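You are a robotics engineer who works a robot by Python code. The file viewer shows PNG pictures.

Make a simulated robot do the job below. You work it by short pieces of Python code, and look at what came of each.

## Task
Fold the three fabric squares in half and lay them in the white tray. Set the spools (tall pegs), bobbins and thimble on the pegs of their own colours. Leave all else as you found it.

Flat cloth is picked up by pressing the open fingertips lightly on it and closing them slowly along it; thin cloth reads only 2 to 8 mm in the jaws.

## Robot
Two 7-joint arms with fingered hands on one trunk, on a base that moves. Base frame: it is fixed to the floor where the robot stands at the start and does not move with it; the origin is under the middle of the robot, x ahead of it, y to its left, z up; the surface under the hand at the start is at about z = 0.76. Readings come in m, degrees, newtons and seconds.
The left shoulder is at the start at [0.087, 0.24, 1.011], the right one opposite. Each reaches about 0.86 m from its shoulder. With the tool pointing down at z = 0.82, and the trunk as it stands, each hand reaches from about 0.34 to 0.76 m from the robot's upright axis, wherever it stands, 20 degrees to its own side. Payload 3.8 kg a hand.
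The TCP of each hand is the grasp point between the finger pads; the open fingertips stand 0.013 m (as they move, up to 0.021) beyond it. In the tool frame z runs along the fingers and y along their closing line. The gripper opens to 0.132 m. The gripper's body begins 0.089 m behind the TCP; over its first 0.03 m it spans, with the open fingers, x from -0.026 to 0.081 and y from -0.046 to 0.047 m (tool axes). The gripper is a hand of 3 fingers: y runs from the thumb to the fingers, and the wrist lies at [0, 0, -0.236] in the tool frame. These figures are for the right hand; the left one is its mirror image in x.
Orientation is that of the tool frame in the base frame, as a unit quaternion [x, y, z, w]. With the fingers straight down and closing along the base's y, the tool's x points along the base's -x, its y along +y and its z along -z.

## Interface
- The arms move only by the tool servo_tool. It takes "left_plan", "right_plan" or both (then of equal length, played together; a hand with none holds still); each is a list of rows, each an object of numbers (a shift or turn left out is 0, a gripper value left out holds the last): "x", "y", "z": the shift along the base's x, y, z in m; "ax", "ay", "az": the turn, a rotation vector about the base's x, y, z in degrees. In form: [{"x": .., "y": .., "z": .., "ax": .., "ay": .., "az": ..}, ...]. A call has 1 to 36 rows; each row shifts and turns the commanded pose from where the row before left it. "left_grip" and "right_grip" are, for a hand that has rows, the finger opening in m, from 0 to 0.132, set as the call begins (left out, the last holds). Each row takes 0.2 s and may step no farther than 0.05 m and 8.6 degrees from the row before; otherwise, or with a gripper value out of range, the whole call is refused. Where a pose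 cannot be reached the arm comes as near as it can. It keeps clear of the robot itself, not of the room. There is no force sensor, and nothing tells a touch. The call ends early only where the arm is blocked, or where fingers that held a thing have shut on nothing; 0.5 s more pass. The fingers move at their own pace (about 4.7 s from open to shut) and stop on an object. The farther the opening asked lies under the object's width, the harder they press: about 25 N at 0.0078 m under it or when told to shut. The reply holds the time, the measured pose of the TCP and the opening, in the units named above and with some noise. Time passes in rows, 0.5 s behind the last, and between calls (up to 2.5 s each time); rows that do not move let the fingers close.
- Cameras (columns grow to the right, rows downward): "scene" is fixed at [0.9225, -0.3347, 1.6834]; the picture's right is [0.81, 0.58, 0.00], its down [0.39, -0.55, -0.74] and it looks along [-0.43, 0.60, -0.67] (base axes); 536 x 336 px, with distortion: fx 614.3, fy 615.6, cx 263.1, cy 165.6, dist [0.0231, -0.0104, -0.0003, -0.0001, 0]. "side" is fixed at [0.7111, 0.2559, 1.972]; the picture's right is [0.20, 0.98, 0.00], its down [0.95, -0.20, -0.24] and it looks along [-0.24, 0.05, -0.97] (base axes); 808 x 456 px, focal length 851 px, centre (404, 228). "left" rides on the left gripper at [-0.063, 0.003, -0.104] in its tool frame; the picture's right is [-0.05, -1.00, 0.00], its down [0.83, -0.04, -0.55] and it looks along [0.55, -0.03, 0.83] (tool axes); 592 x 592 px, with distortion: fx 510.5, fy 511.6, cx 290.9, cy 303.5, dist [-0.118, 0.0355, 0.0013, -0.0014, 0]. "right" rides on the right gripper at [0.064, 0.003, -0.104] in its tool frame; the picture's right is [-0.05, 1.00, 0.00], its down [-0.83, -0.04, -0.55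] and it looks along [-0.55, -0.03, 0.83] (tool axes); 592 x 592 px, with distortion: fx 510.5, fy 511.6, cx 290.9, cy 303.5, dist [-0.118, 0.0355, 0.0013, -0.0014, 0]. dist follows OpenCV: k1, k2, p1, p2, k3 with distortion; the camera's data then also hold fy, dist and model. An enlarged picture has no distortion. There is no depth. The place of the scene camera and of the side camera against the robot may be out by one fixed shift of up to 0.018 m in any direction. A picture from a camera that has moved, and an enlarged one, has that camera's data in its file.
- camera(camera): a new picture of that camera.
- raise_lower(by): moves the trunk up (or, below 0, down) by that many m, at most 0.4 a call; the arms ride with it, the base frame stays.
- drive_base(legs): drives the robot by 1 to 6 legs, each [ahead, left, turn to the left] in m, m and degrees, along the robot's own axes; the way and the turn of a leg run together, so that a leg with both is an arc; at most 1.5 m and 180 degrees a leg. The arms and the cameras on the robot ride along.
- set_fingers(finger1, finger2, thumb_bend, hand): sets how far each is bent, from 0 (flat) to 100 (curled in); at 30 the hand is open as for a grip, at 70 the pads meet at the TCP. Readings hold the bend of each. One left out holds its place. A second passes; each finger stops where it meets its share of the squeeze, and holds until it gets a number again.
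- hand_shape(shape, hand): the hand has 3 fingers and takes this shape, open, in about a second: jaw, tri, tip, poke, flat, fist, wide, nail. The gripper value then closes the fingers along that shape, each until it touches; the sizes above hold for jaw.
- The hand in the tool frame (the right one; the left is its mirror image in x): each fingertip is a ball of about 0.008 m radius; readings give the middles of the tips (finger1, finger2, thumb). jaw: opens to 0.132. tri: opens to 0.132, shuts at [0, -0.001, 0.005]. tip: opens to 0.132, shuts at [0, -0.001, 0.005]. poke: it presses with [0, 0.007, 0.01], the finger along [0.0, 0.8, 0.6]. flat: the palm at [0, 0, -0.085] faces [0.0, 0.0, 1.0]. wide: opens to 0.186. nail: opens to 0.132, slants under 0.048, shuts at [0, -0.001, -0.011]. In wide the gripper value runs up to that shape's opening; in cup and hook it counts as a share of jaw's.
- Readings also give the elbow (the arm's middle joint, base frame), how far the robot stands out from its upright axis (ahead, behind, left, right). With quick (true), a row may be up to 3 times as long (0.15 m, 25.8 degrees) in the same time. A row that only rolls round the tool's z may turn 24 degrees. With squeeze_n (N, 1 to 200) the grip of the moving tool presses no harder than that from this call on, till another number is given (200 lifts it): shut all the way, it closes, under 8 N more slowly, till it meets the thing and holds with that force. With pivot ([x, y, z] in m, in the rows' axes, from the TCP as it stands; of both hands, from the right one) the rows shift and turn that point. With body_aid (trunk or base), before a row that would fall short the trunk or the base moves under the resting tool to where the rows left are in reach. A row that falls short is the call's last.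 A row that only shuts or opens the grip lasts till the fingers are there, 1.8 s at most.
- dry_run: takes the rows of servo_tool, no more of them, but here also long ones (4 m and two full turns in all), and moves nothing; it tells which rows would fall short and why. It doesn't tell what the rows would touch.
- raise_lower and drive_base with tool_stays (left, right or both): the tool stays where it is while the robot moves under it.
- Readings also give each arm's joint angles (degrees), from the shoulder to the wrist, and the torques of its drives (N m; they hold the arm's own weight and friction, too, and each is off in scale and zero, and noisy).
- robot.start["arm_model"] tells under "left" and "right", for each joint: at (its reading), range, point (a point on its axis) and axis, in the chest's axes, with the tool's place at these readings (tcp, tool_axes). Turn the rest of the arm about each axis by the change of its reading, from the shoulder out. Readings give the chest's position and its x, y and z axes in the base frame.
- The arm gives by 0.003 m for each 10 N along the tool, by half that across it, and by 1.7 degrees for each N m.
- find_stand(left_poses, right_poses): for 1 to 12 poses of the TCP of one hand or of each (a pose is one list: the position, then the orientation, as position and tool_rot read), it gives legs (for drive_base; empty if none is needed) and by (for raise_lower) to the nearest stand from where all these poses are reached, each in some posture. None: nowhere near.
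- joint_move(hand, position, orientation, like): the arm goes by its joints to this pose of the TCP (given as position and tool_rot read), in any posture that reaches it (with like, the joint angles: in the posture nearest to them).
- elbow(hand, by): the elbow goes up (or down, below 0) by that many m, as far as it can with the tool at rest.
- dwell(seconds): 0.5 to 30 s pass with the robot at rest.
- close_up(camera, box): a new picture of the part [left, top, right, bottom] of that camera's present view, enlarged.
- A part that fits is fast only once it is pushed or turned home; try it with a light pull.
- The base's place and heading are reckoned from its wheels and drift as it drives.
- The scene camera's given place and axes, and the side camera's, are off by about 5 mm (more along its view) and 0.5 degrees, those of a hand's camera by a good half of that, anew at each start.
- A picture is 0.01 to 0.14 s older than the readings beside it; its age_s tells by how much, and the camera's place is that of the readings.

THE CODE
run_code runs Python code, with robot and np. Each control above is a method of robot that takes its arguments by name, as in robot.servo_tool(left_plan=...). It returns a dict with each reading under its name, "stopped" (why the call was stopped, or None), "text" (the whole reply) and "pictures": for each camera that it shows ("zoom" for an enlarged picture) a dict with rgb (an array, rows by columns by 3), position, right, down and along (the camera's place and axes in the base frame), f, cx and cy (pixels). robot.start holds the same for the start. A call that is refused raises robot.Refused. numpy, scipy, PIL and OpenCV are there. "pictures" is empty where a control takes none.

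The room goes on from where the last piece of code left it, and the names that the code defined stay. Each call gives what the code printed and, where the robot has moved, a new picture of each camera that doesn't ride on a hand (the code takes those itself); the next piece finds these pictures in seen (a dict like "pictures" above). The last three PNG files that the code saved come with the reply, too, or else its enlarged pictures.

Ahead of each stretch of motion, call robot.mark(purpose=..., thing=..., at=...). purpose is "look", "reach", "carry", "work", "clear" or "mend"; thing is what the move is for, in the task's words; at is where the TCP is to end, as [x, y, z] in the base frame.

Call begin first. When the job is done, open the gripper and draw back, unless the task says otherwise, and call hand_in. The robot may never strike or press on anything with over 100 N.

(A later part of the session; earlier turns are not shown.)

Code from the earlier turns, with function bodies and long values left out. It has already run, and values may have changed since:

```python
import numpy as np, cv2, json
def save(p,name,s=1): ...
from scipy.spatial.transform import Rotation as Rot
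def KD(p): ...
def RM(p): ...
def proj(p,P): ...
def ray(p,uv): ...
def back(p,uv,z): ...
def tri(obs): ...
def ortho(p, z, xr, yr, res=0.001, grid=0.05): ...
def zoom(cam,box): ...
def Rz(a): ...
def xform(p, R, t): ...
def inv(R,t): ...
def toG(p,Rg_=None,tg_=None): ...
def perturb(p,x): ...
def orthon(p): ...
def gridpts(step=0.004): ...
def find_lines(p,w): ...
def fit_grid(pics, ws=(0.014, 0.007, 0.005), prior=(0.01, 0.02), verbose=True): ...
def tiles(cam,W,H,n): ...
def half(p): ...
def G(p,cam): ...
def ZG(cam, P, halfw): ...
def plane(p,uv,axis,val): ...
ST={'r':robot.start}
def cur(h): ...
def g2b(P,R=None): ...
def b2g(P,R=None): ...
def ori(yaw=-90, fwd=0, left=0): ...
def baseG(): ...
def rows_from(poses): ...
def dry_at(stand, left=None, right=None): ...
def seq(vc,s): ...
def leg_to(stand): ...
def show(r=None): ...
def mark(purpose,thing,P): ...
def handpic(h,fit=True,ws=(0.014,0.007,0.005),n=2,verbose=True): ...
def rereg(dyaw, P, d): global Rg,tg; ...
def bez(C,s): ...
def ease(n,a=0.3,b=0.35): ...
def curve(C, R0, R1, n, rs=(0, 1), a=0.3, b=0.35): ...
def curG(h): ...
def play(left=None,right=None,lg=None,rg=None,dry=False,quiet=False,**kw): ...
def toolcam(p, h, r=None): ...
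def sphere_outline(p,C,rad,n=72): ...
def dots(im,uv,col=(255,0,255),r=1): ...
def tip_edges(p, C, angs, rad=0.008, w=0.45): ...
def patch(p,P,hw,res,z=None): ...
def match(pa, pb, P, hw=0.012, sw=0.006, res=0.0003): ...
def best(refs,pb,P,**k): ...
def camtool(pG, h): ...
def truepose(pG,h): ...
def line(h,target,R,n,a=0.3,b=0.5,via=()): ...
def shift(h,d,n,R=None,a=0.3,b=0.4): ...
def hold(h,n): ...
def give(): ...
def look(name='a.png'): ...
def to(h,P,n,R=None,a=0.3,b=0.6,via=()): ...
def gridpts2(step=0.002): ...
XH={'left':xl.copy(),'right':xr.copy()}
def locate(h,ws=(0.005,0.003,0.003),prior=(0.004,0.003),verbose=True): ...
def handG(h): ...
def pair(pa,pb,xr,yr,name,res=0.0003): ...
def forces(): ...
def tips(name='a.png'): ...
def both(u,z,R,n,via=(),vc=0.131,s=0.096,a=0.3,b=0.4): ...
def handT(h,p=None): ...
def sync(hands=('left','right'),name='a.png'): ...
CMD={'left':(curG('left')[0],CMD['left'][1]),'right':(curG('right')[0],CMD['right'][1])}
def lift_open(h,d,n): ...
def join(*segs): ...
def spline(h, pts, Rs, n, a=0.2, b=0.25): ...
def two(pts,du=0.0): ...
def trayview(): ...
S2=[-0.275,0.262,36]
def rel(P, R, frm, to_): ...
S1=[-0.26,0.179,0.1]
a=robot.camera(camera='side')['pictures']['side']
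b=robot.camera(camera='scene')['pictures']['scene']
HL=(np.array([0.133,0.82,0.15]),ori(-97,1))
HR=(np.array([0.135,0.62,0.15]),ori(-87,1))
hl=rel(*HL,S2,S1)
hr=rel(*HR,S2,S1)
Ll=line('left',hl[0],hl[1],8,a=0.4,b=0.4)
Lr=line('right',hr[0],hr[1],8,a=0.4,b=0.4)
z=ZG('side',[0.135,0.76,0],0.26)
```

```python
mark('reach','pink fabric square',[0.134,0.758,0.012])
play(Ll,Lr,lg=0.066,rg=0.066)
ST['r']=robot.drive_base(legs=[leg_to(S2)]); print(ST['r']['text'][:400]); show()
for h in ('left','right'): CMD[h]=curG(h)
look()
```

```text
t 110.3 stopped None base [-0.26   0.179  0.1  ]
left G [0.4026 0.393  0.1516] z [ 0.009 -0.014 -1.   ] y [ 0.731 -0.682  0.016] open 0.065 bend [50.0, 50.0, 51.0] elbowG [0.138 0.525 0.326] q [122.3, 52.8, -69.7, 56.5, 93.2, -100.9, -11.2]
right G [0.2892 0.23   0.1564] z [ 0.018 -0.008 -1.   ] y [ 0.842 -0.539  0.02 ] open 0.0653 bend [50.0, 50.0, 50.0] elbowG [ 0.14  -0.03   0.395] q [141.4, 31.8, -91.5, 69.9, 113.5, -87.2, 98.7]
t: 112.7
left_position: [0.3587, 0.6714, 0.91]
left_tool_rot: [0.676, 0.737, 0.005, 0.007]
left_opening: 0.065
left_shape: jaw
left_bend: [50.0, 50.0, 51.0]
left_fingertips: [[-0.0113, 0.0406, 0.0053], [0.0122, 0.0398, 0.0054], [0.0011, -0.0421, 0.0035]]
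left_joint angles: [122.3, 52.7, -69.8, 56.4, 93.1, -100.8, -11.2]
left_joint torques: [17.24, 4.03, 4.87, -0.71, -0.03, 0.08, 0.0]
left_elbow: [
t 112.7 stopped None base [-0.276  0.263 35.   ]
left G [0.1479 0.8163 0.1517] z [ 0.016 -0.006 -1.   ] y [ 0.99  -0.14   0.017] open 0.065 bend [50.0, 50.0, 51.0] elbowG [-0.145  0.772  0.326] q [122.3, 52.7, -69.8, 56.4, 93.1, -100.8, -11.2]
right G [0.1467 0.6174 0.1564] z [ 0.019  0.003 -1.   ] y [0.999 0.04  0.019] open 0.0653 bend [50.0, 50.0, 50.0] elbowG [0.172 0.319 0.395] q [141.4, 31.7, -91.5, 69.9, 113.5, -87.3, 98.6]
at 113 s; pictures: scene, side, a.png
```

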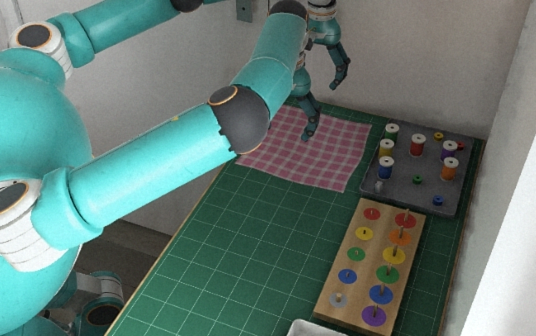

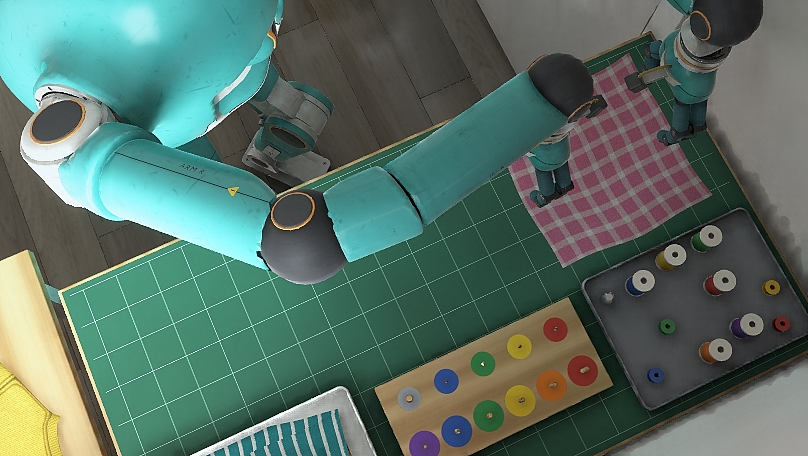

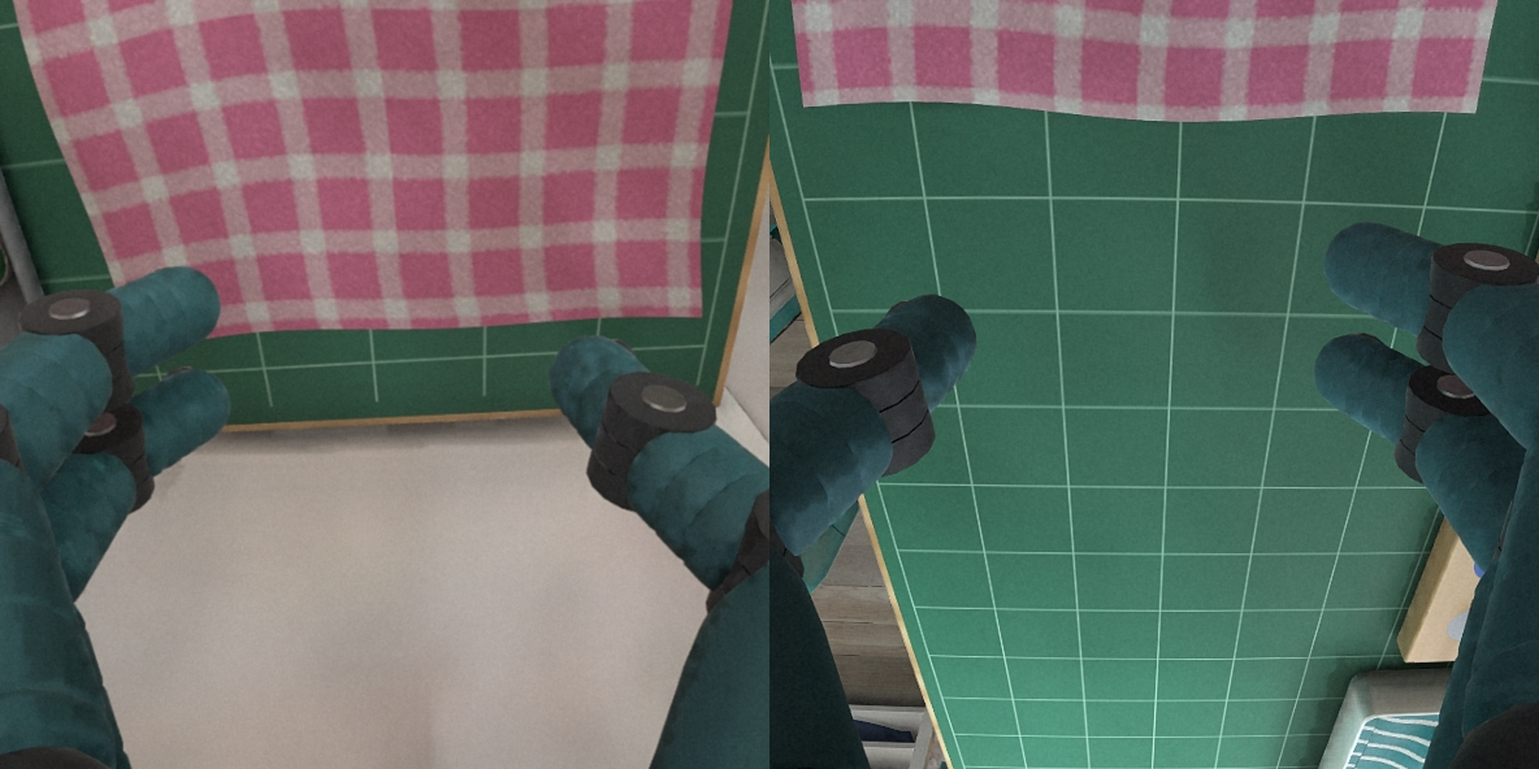

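```python
res={}
for h in ('right','left'):
    pg,x=locate(h,ws=(0.014,0.007,0.004,0.003),prior=(0.008,0.008)); P,R=truepose(pg,h); p,Rc=curG(h)
    print(h,'true',P.round(4),'diff',((P-p)*1000).round(1),'rot diff',np.degrees((R*Rc.inv()).as_rotvec()).round(2),'z',R.as_matrix()[:,2].round(4)); res[h]=pg
save(np.hstack([ortho(res['left'],0.0007,(-0.02,0.30),(0.70,0.94),0.0004,0.05),ortho(res['right'],0.0007,(-0.02,0.30),(0.45,0.69),0.0004,0.05)]),'a.png')
print(XH)
```

```text
n 2120 med|r| mm 0.022 rot deg [-0.34  0.15  0.53] shift mm [-2.2  3.9 -1.5] sd [0. 0. 0.]
right true [0.1367 0.6192 0.1492] diff [-10.    1.9  -7.2] rot diff [-0.33  0.65  1.65] z [ 0.0074 -0.0029 -1.    ]
n 208 med|r| mm 0.017 rot deg [-0.15 -0.48  0.68] shift mm [-6.3  3.3 -1.2] sd [0.4 0.4 0.2]
left true [0.1357 0.8187 0.1497] diff [-12.1   2.3  -2. ] rot diff [-0.8  -0.33  0.64] z [ 0.022  -0.0195 -0.9996]
{'left': array([-0.0093,  0.0027, -0.0008, -0.0037, -0.0072,  0.0042]), 'right': array([-0.0006,  0.0079,  0.0169, -0.0082, -0.0042, -0.0017])}
at 113 s; pictures: a.png
```

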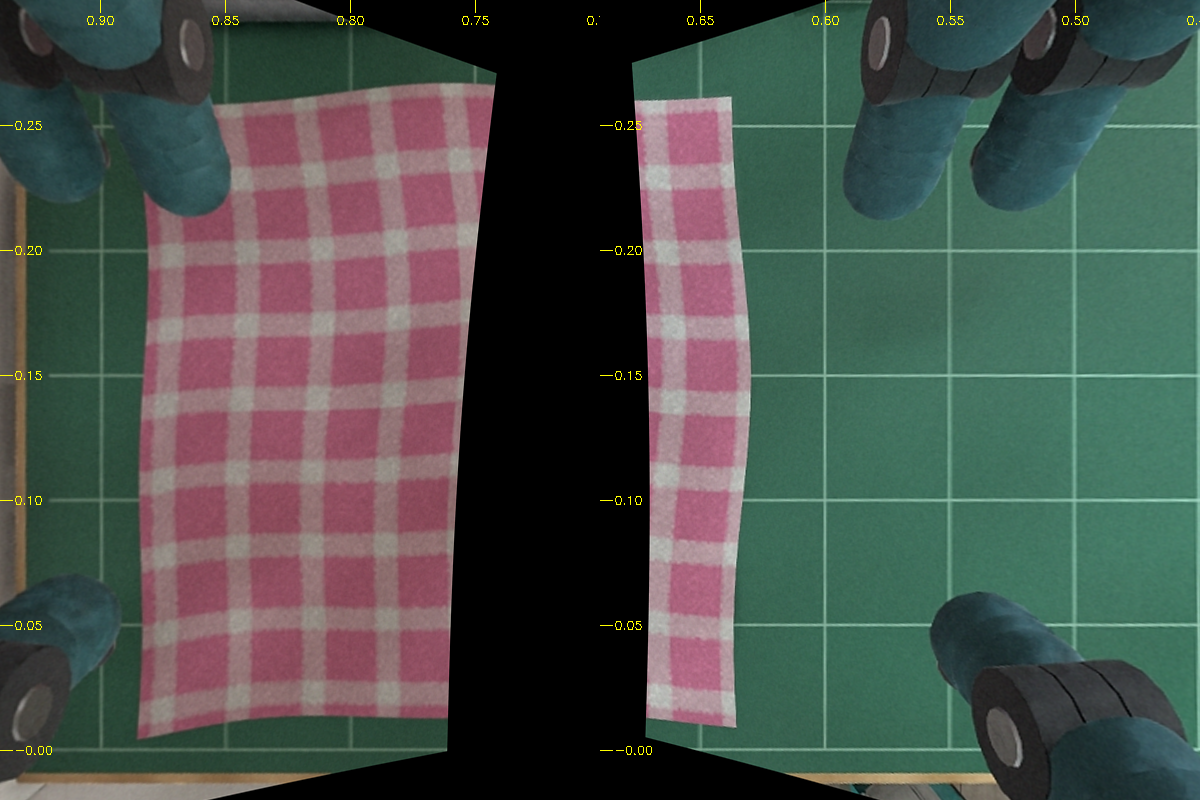

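```python
rereg(0.6,[0.147,0.717,0],[-0.0043,0.0036,0])
for h in ('left','right'): CMD[h]=curG(h)
sync(); print(baseG())
RL=ori(-99,0.0,0.8); RR=ori(-86,0.5,0.3)
Ll=line('left',[0.133,0.857,0.045],RL,7,via=[[0.134,0.85,0.10]]); Lr=line('right',[0.135,0.659,0.045],RR,7,via=[[0.135,0.652,0.10]])
play(Ll,Lr); sync(); print(give())
```

```text
n 208 med|r| mm 0.017 rot deg [-0.15 -0.48  0.08] shift mm [-1.6 -0.2 -1.2] sd [0.4 0.4 0.2]
left true [0.1358 0.8187 0.1497] OFF [-6.75 -1.27 -2.  ] z [ 0.0219 -0.0195 -0.9996] y [ 0.9914 -0.1286  0.0242]
n 2126 med|r| mm 0.023 rot deg [-0.35  0.15 -0.07] shift mm [ 1.7  0.3 -1.5] sd [0. 0. 0.]
right true [0.1367 0.6192 0.1492] OFF [-6.72 -1.75 -7.17] z [ 0.0074 -0.0029 -1.    ] y [0.9976 0.0685 0.0072]
[-0.2756  0.2619 35.6   ]
t 114.5 stopped None base [-0.276  0.262 35.6  ]
left G [0.1392 0.8583 0.0469] z [ 0.002  0.016 -1.   ] y [ 0.987 -0.158 -0.001] open 0.065 bend [50.0, 50.0, 51.0] elbowG [-0.15   0.779  0.274] q [112.5, 50.9, -70.4, 52.2, 88.2, -91.8, -18.4]
right G [0.1419 0.6606 0.0522] z [ 0.012  0.005 -1.   ] y [0.997 0.07  0.012] open 0.0653 bend [50.0, 50.0, 50.0] elbowG [0.156 0.364 0.33 ] q [132.4, 21.9, -94.5, 59.8, 108.5, -80.0, 95.0]
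n 74 med|r| mm 0.015 rot deg [-0.01 -0.54  0.24] shift mm [-1.8 -0.9 -1.5] sd [0.8 0.6 0.5]
left true [0.1323 0.8571 0.045 ] OFF [-7.48 -1.18 -1.99] z [ 0.0076  0.0045 -1.    ] y [ 0.988  -0.1543  0.0069]
n 835 med|r| mm 0.024 rot deg [-0.4   0.19 -0.03] shift mm [ 1.   0.4 -1.7] sd [0.1 0.  0.1]
right true [0.1343 0.659  0.0448] OFF [-7.46 -1.73 -7.39] z [-0.0004 -0.0029 -1.    ] y [ 0.9962  0.087  -0.0007]
{'left': array([-0.55,  0.07, -0.1 ]), 'right': array([ 0.19, -0.1 ,  0.03])}
at 114 s; pictures: scene, side, a.png
```

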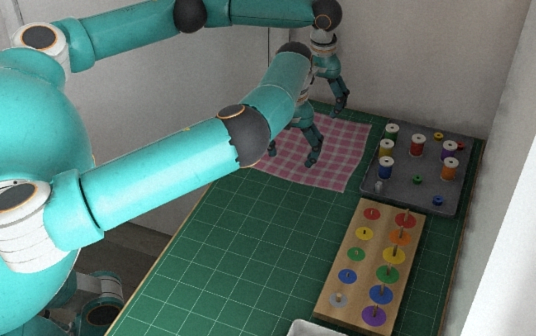

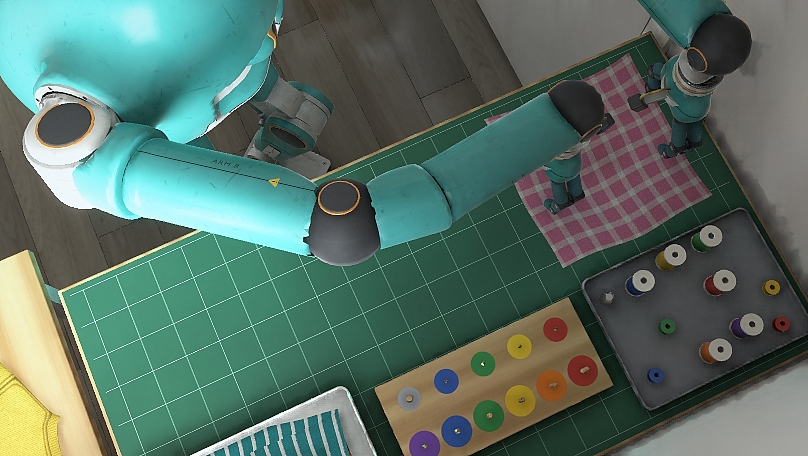

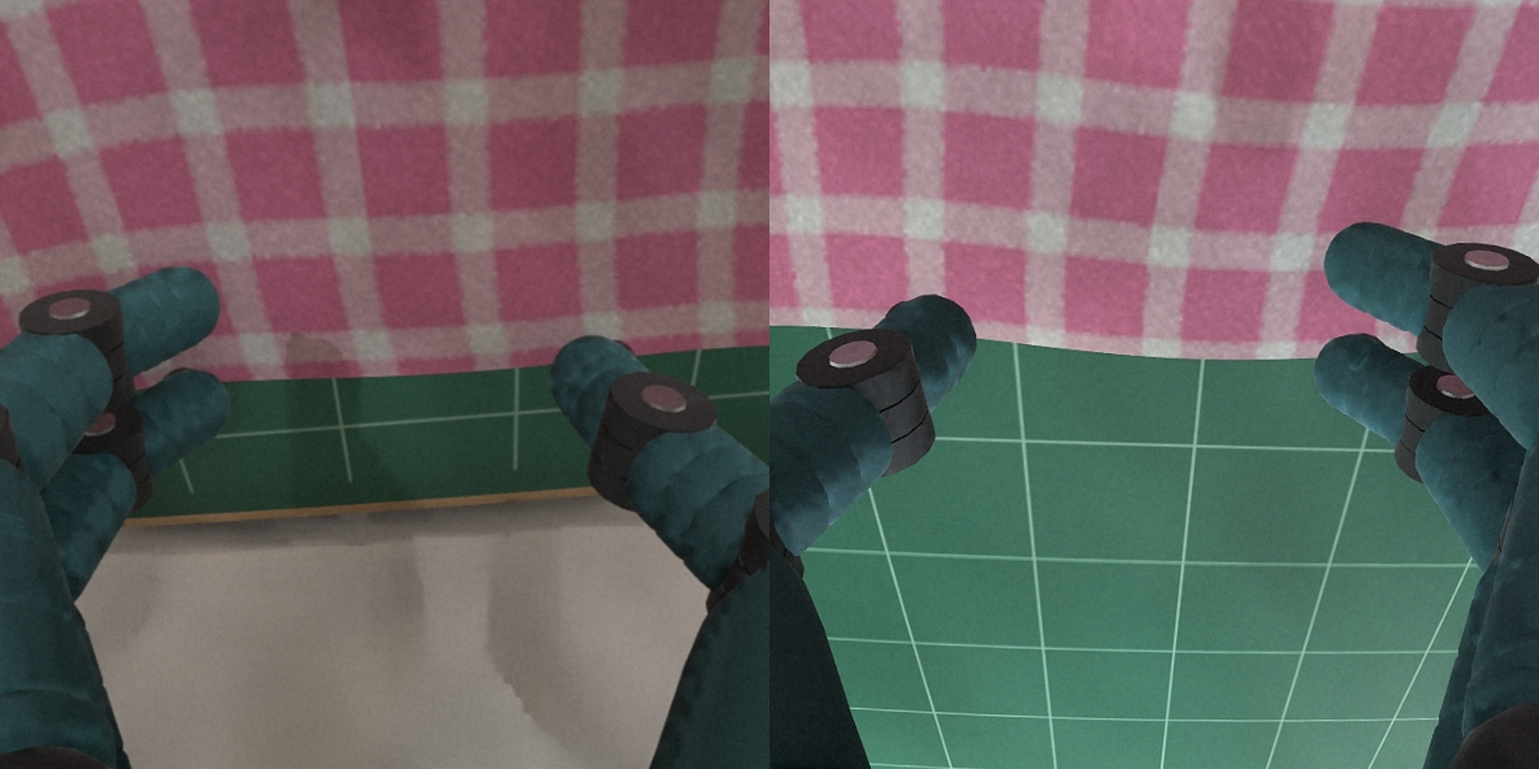

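```python
Ll=line('left',[0.134,0.857,0.0120],ori(-99,0.0,0.6),6,a=0.2,b=0.8); Lr=line('right',[0.136,0.659,0.0107],ori(-86,0.4,0.45),6,a=0.2,b=0.8)
play(Ll,Lr); print(give())
r=ST['r']; print(r['left_fingertips'],r['right_fingertips'])
pa=handT('left'); pb=handT('right'); save(np.hstack([pa['rgb'],pb['rgb']]),'a.png',1.3)
```

```text
t 116.0 stopped None base [-0.276  0.262 35.6  ]
left G [0.1412 0.8582 0.0163] z [ 0.002  0.016 -1.   ] y [ 0.987 -0.158 -0.001] open 0.065 bend [50.0, 50.0, 50.0] elbowG [-0.148  0.776  0.258] q [109.8, 49.5, -70.4, 51.1, 87.0, -89.0, -18.7]
right G [0.143  0.661  0.0195] z [ 0.015  0.005 -1.   ] y [0.998 0.067 0.015] open 0.0652 bend [50.0, 50.0, 50.0] elbowG [0.158 0.367 0.311] q [129.3, 20.9, -95.1, 59.4, 106.2, -77.5, 95.2]
{'left': array([-0.26,  0.03,  2.31]), 'right': array([-0.45,  0.28,  1.41])}
[[-0.0113, 0.0406, 0.0053], [0.0122, 0.0398, 0.0054], [0.0011, -0.0421, 0.0035]] [[0.0121, 0.041, 0.0057], [-0.012, 0.0412, 0.0057], [0.0001, -0.0421, 0.0041]]
at 116 s; pictures: scene, side, a.png
```

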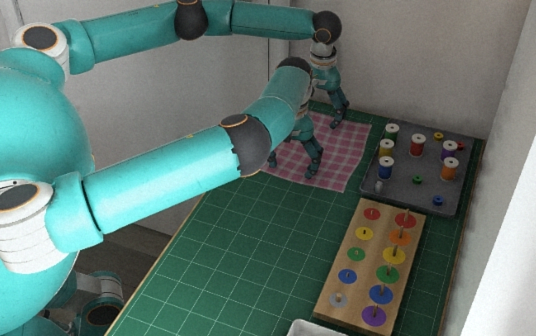

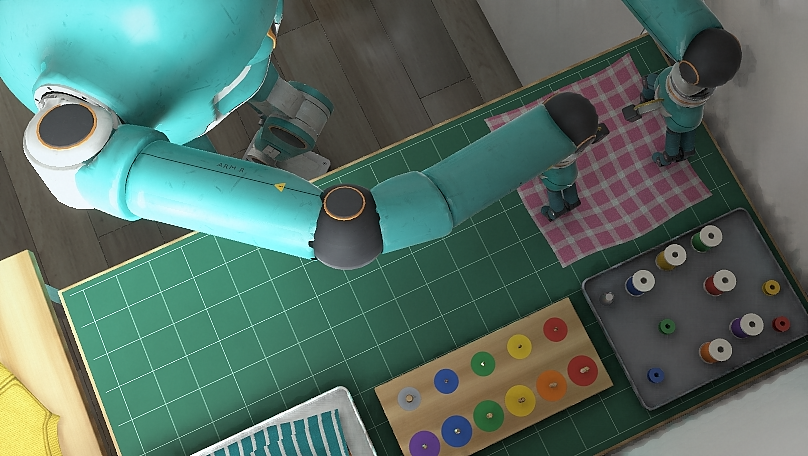

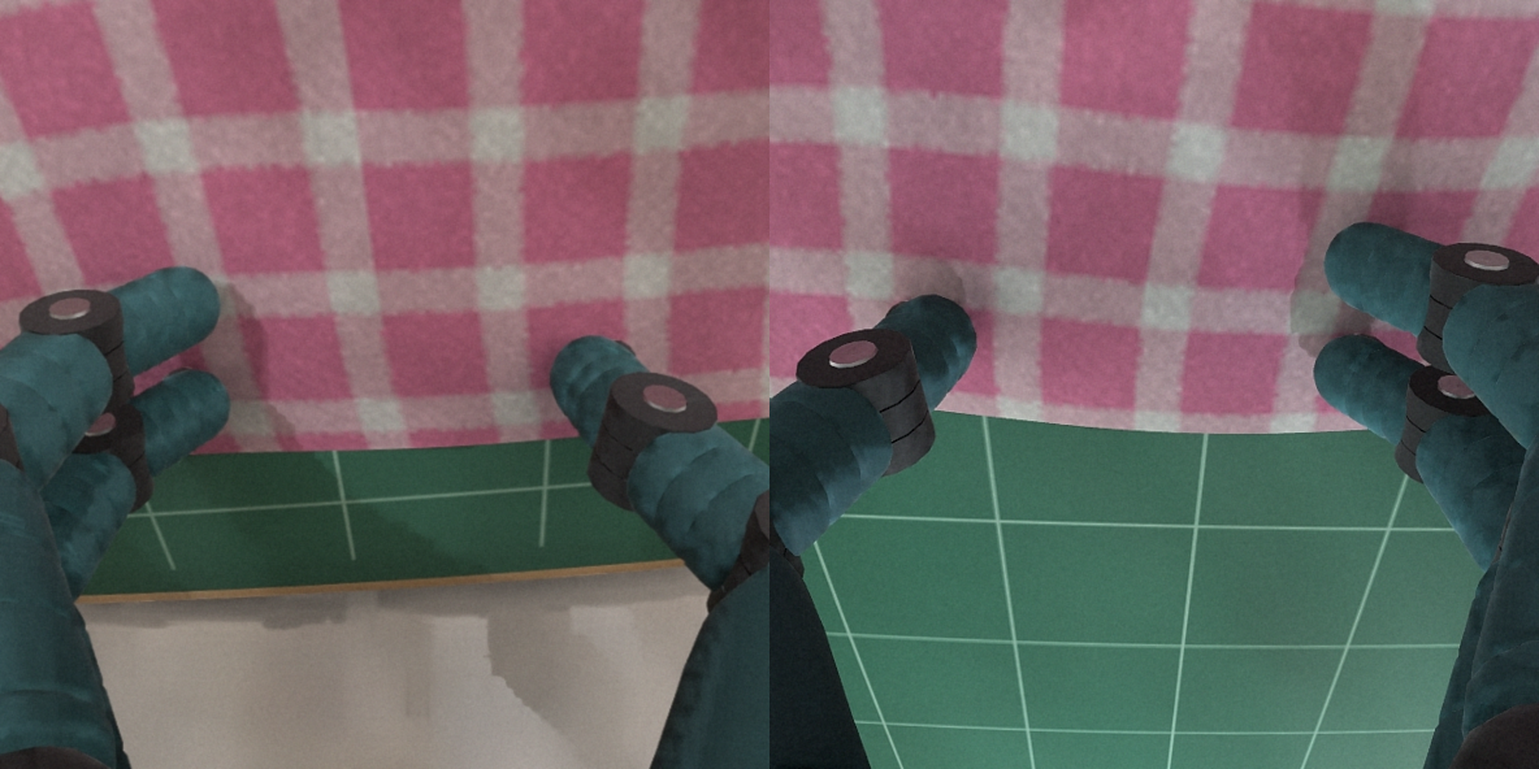

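```python
mark('work','pink fabric square',[0.135,0.758,0.012])
P0=dict(left=pa,right=pb)
play(hold('left',5),shift('right',[0,0,-0.0006],5),lg=0.044,rg=0.044,squeeze_n=7.5); print(give())
pa=handT('left'); pb=handT('right'); save(np.hstack([pa['rgb'],pb['rgb']]),'a.png',1.3)
z=ZG('side',[0.135,0.76,0],0.30); save(ortho(z,0.001,(-0.02,0.30),(0.60,0.93),0.0004,0.02),'b.png')
```

```text
t 117.7 stopped stopped in row 4 (right hand): the held thing left the tool; the commanded pose is now the measured one base [-0.276  0.262 35.6  ]
left G [0.1417 0.8576 0.0159] z [ 0.006  0.016 -1.   ] y [ 0.987 -0.161  0.003] open 0.034 bend [61.0, 61.0, 60.0] elbowG [-0.148  0.777  0.258] q [109.7, 49.7, -70.2, 51.7, 87.0, -88.8, -18.5]
right G [0.1442 0.6607 0.0198] z [ 0.014  0.012 -1.   ] y [0.997 0.07  0.014] open 0.0436 bend [57.0, 57.0, 57.0] elbowG [0.16  0.365 0.312] q [129.3, 21.3, -95.0, 60.0, 106.0, -77.2, 95.4]
{'left': array([ 0.22, -0.59,  1.91]), 'right': array([ 0.7 , -0.07,  2.31])}
at 119 s; pictures: scene, side, a.png, b.png
```

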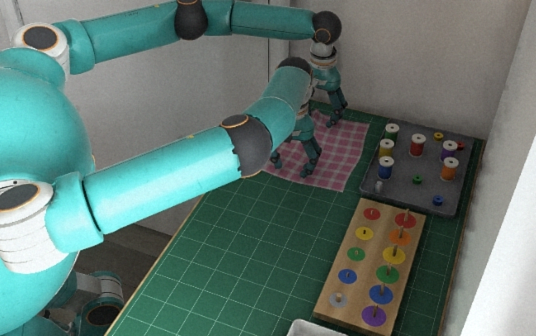

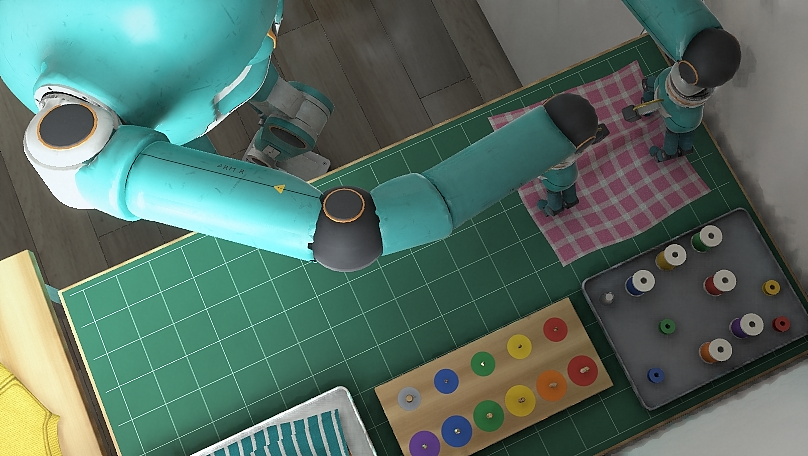

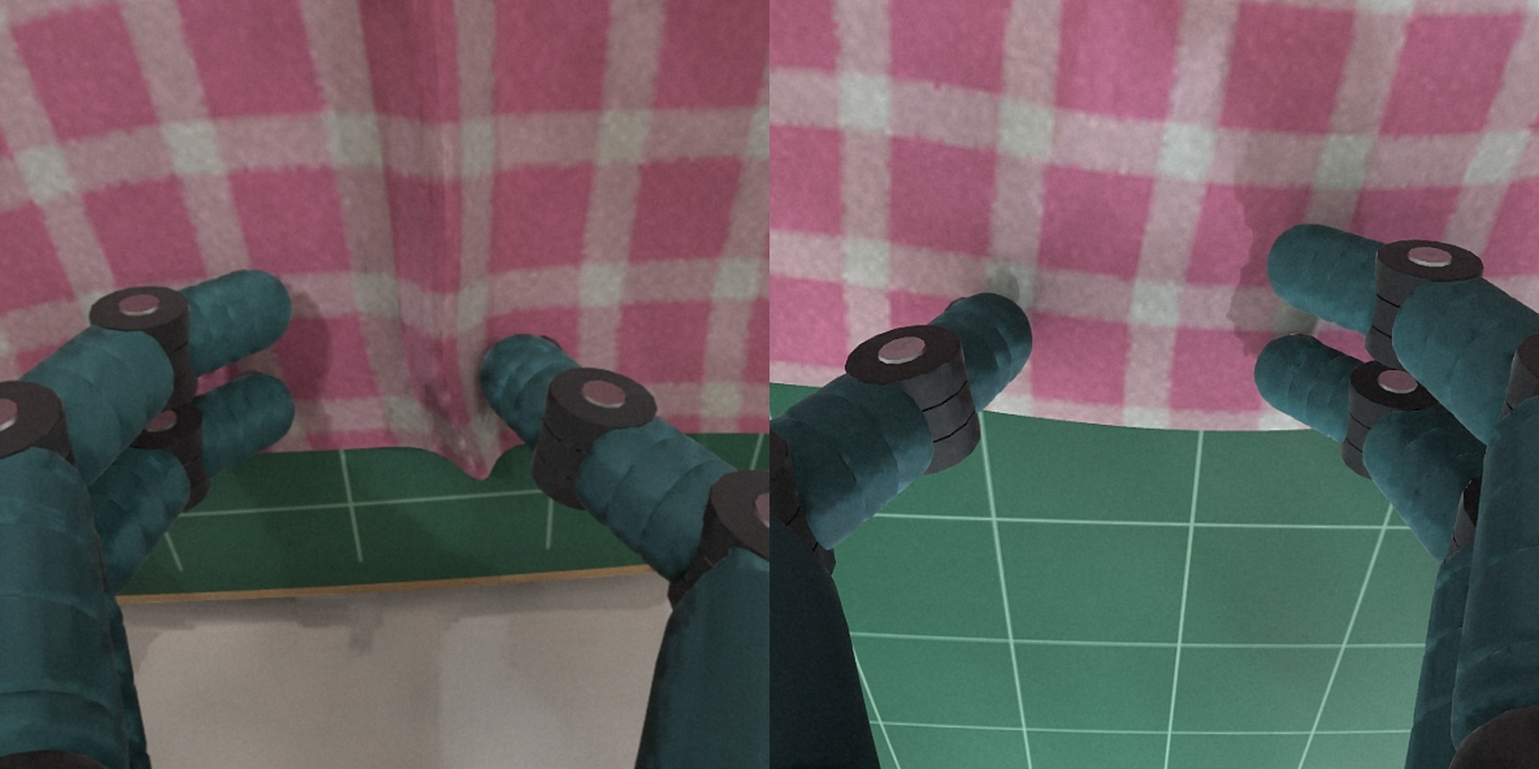

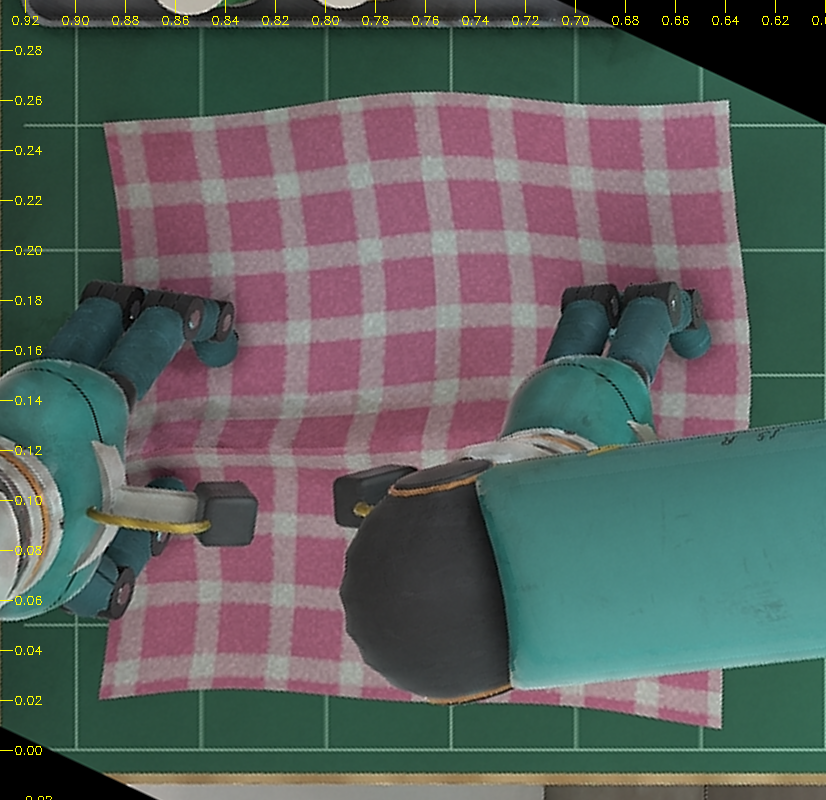

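```python
r=robot.camera(camera='left'); print(r['text'][:1500])
```

```text
taken
at 119 s; pictures: none, as the robot has not moved
```

```python
old=dict(CMD)
for h in ('left','right'): CMD[h]=curG(h)
yl=old['left'][1].as_matrix()[:,1]
pl=old['left'][0]; pr=old['right'][0]
Ll=[CMD['left'],(pl,old['left'][1])]+[(pl+yl*0.009*k,old['left'][1]) for k in (0.25,0.5,0.75,1,1)]
Lr=[CMD['right']]+[old['right']]*6
play(Ll,Lr,lg=0.016,squeeze_n=7.5); print(give())
def clothview():
    global pa,pb
    pa=handT('left'); pb=handT('right'); save(np.hstack([pa['rgb'],pb['rgb']]),'a.png',1.3)
    z=ZG('side',[0.135,0.76,0],0.30); save(ortho(z,0.001,(-0.02,0.30),(0.60,0.93),0.0004,0.02),'b.png')
clothview()
```

```text
t 120.2 stopped None base [-0.276  0.262 35.6  ]
left G [0.1515 0.8565 0.0152] z [-0.     0.014 -1.   ] y [ 0.987 -0.162 -0.002] open 0.0151 bend [69.0, 68.0, 66.0] elbowG [-0.135  0.767  0.257] q [110.5, 46.9, -70.3, 47.0, 86.7, -89.0, -20.4]
right G [0.1438 0.6606 0.0201] z [ 0.005  0.007 -1.   ] y [0.998 0.067 0.005] open 0.0432 bend [57.0, 57.0, 57.0] elbowG [0.16  0.365 0.31 ] q [129.1, 21.2, -94.8, 59.3, 106.4, -77.5, 94.9]
{'left': array([ 1.11, -0.31,  1.23]), 'right': array([ 0.39, -0.1 ,  2.61])}
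at 120 s; pictures: scene, side, a.png, b.png
```

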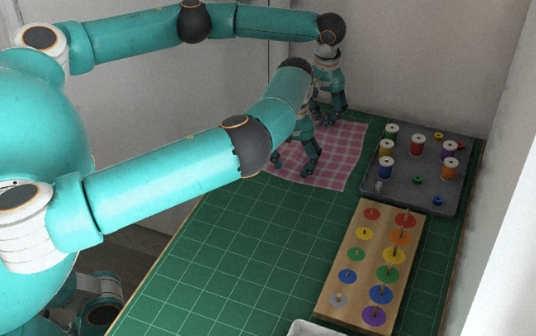

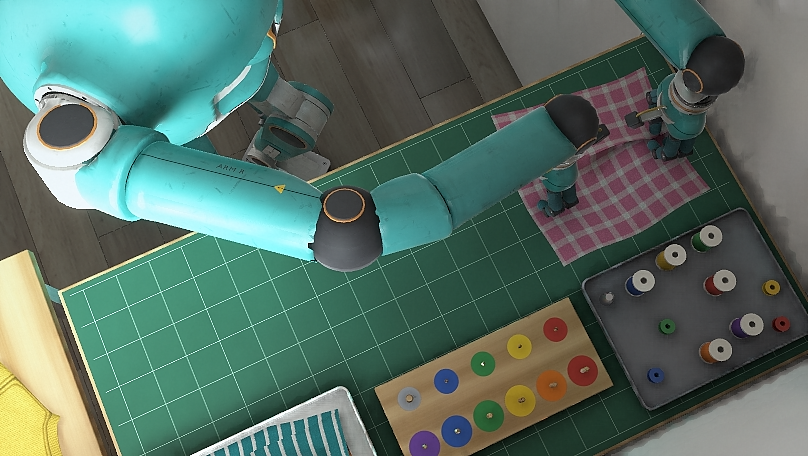

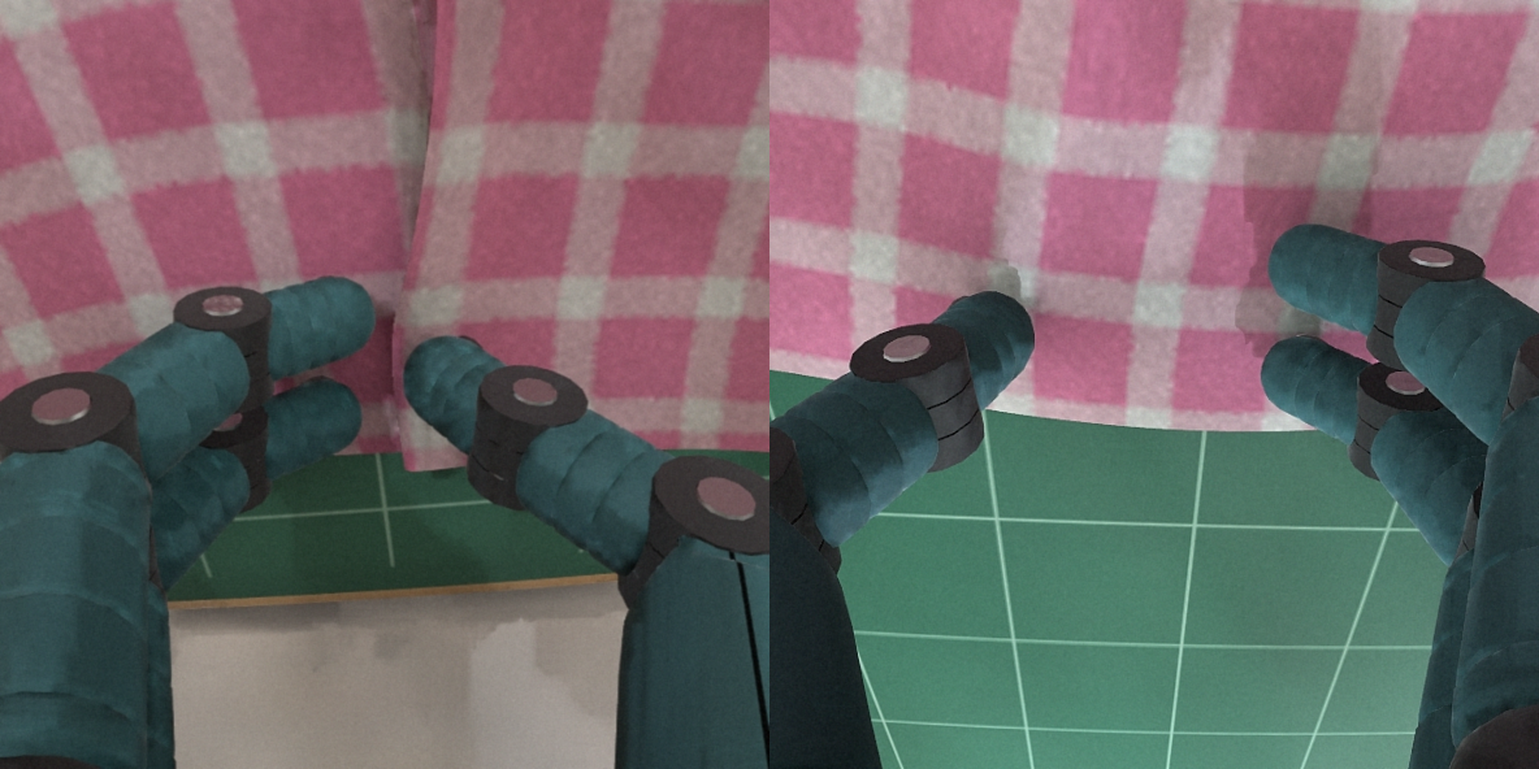

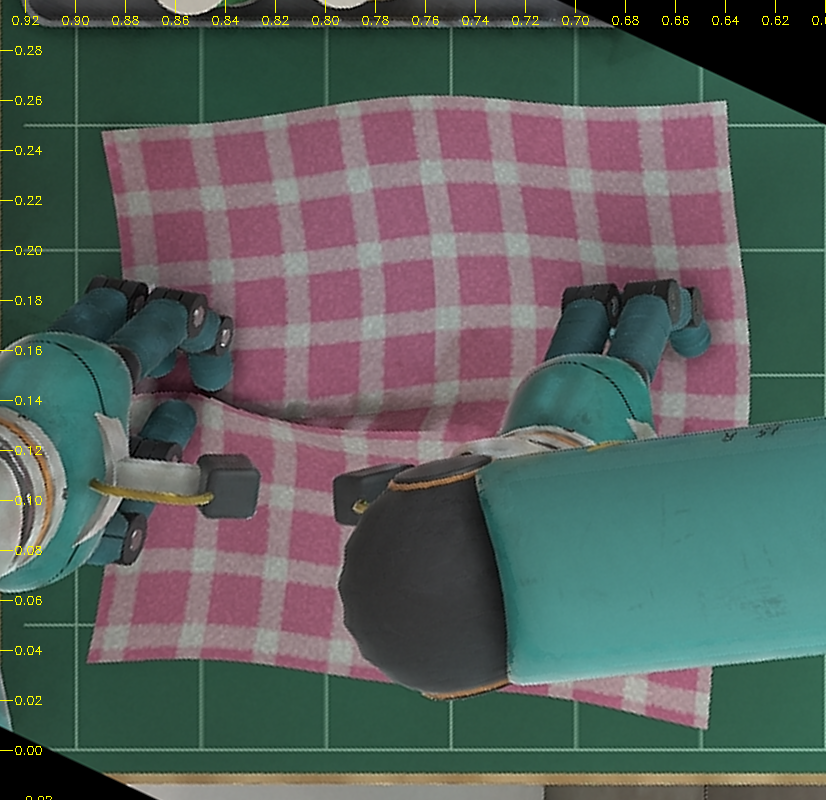

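```python
save(ZG('scene',[0.14,0.80,0.01],0.11),'a.png',2.2)
save(zoom('left',[200,170,440,410]),'b.png',1.5)
save(ZG('side',[0.14,0.80,0.01],0.10),'c.png',1.5)
```

```text
at 120 s; pictures: a.png, b.png, c.png
```

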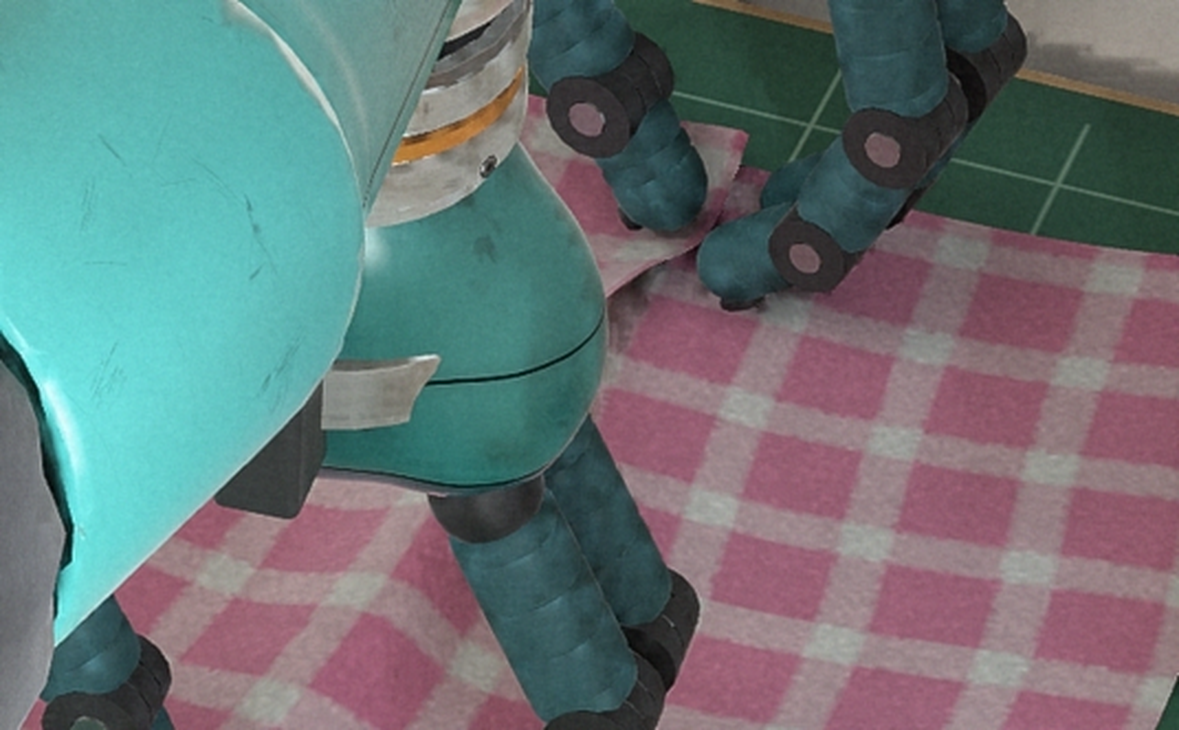

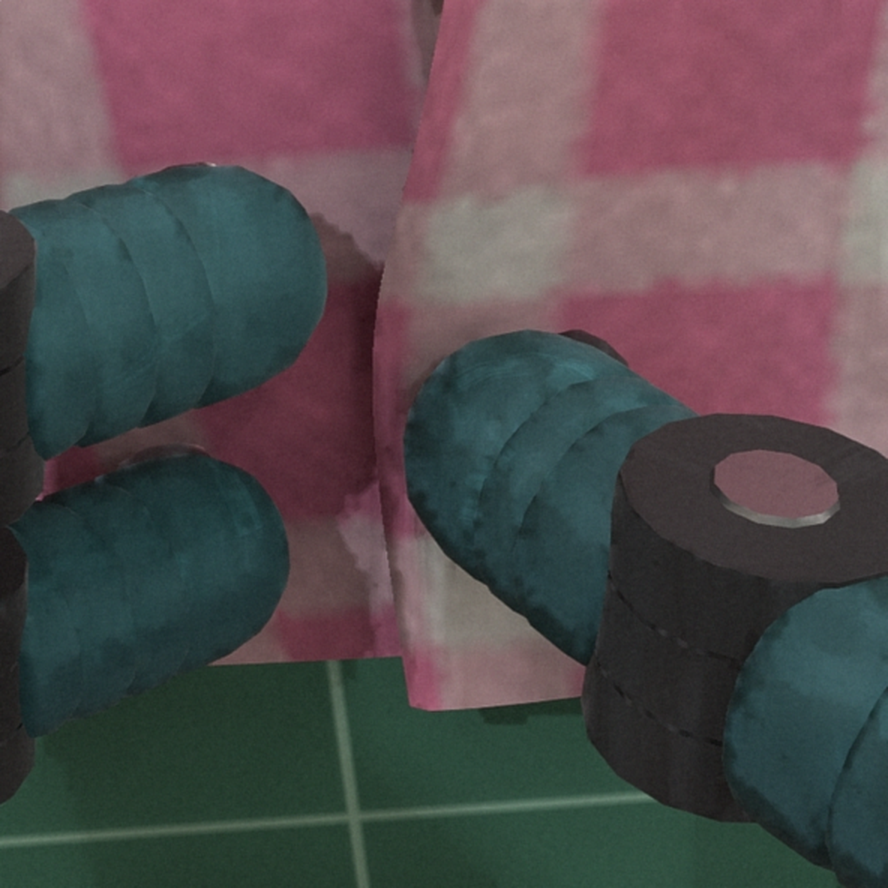

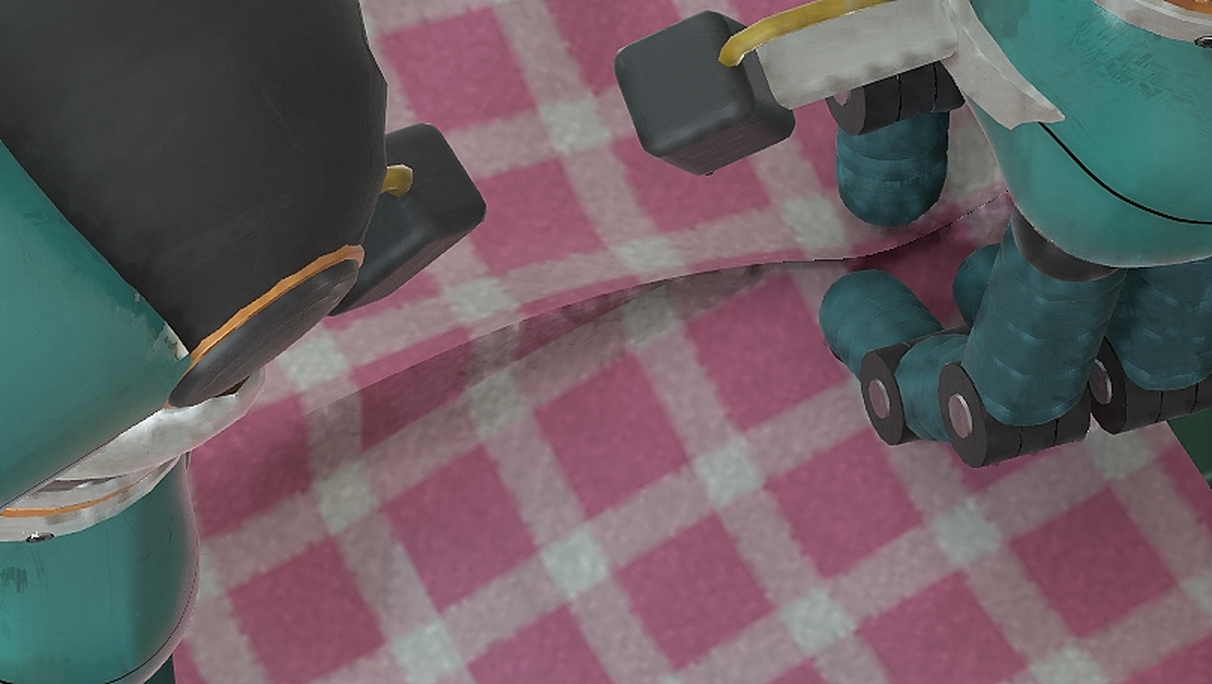

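```python
play(None,hold('right',6),rg=0.020,squeeze_n=7.5); print(give()); clothview()
```

```text
t 122.1 stopped None base [-0.276  0.262 35.6  ]
left G [0.151  0.8563 0.0162] z [ 0.003  0.014 -1.   ] y [ 0.987 -0.162  0.   ] open 0.013 bend [68.0, 67.0, 66.0] elbowG [-0.135  0.767  0.257] q [110.5, 47.0, -70.3, 47.1, 86.7, -89.1, -20.4]
right G [0.1446 0.6609 0.0194] z [ 0.009  0.008 -1.   ] y [0.997 0.07  0.01 ] open 0.0162 bend [66.0, 65.0, 66.0] elbowG [0.159 0.366 0.31 ] q [129.1, 21.0, -94.9, 59.2, 106.2, -77.5, 94.8]
{'left': array([ 0.66, -0.52,  2.23]), 'right': array([1.16, 0.14, 1.91])}
at 122 s; pictures: scene, side, a.png, b.png
```

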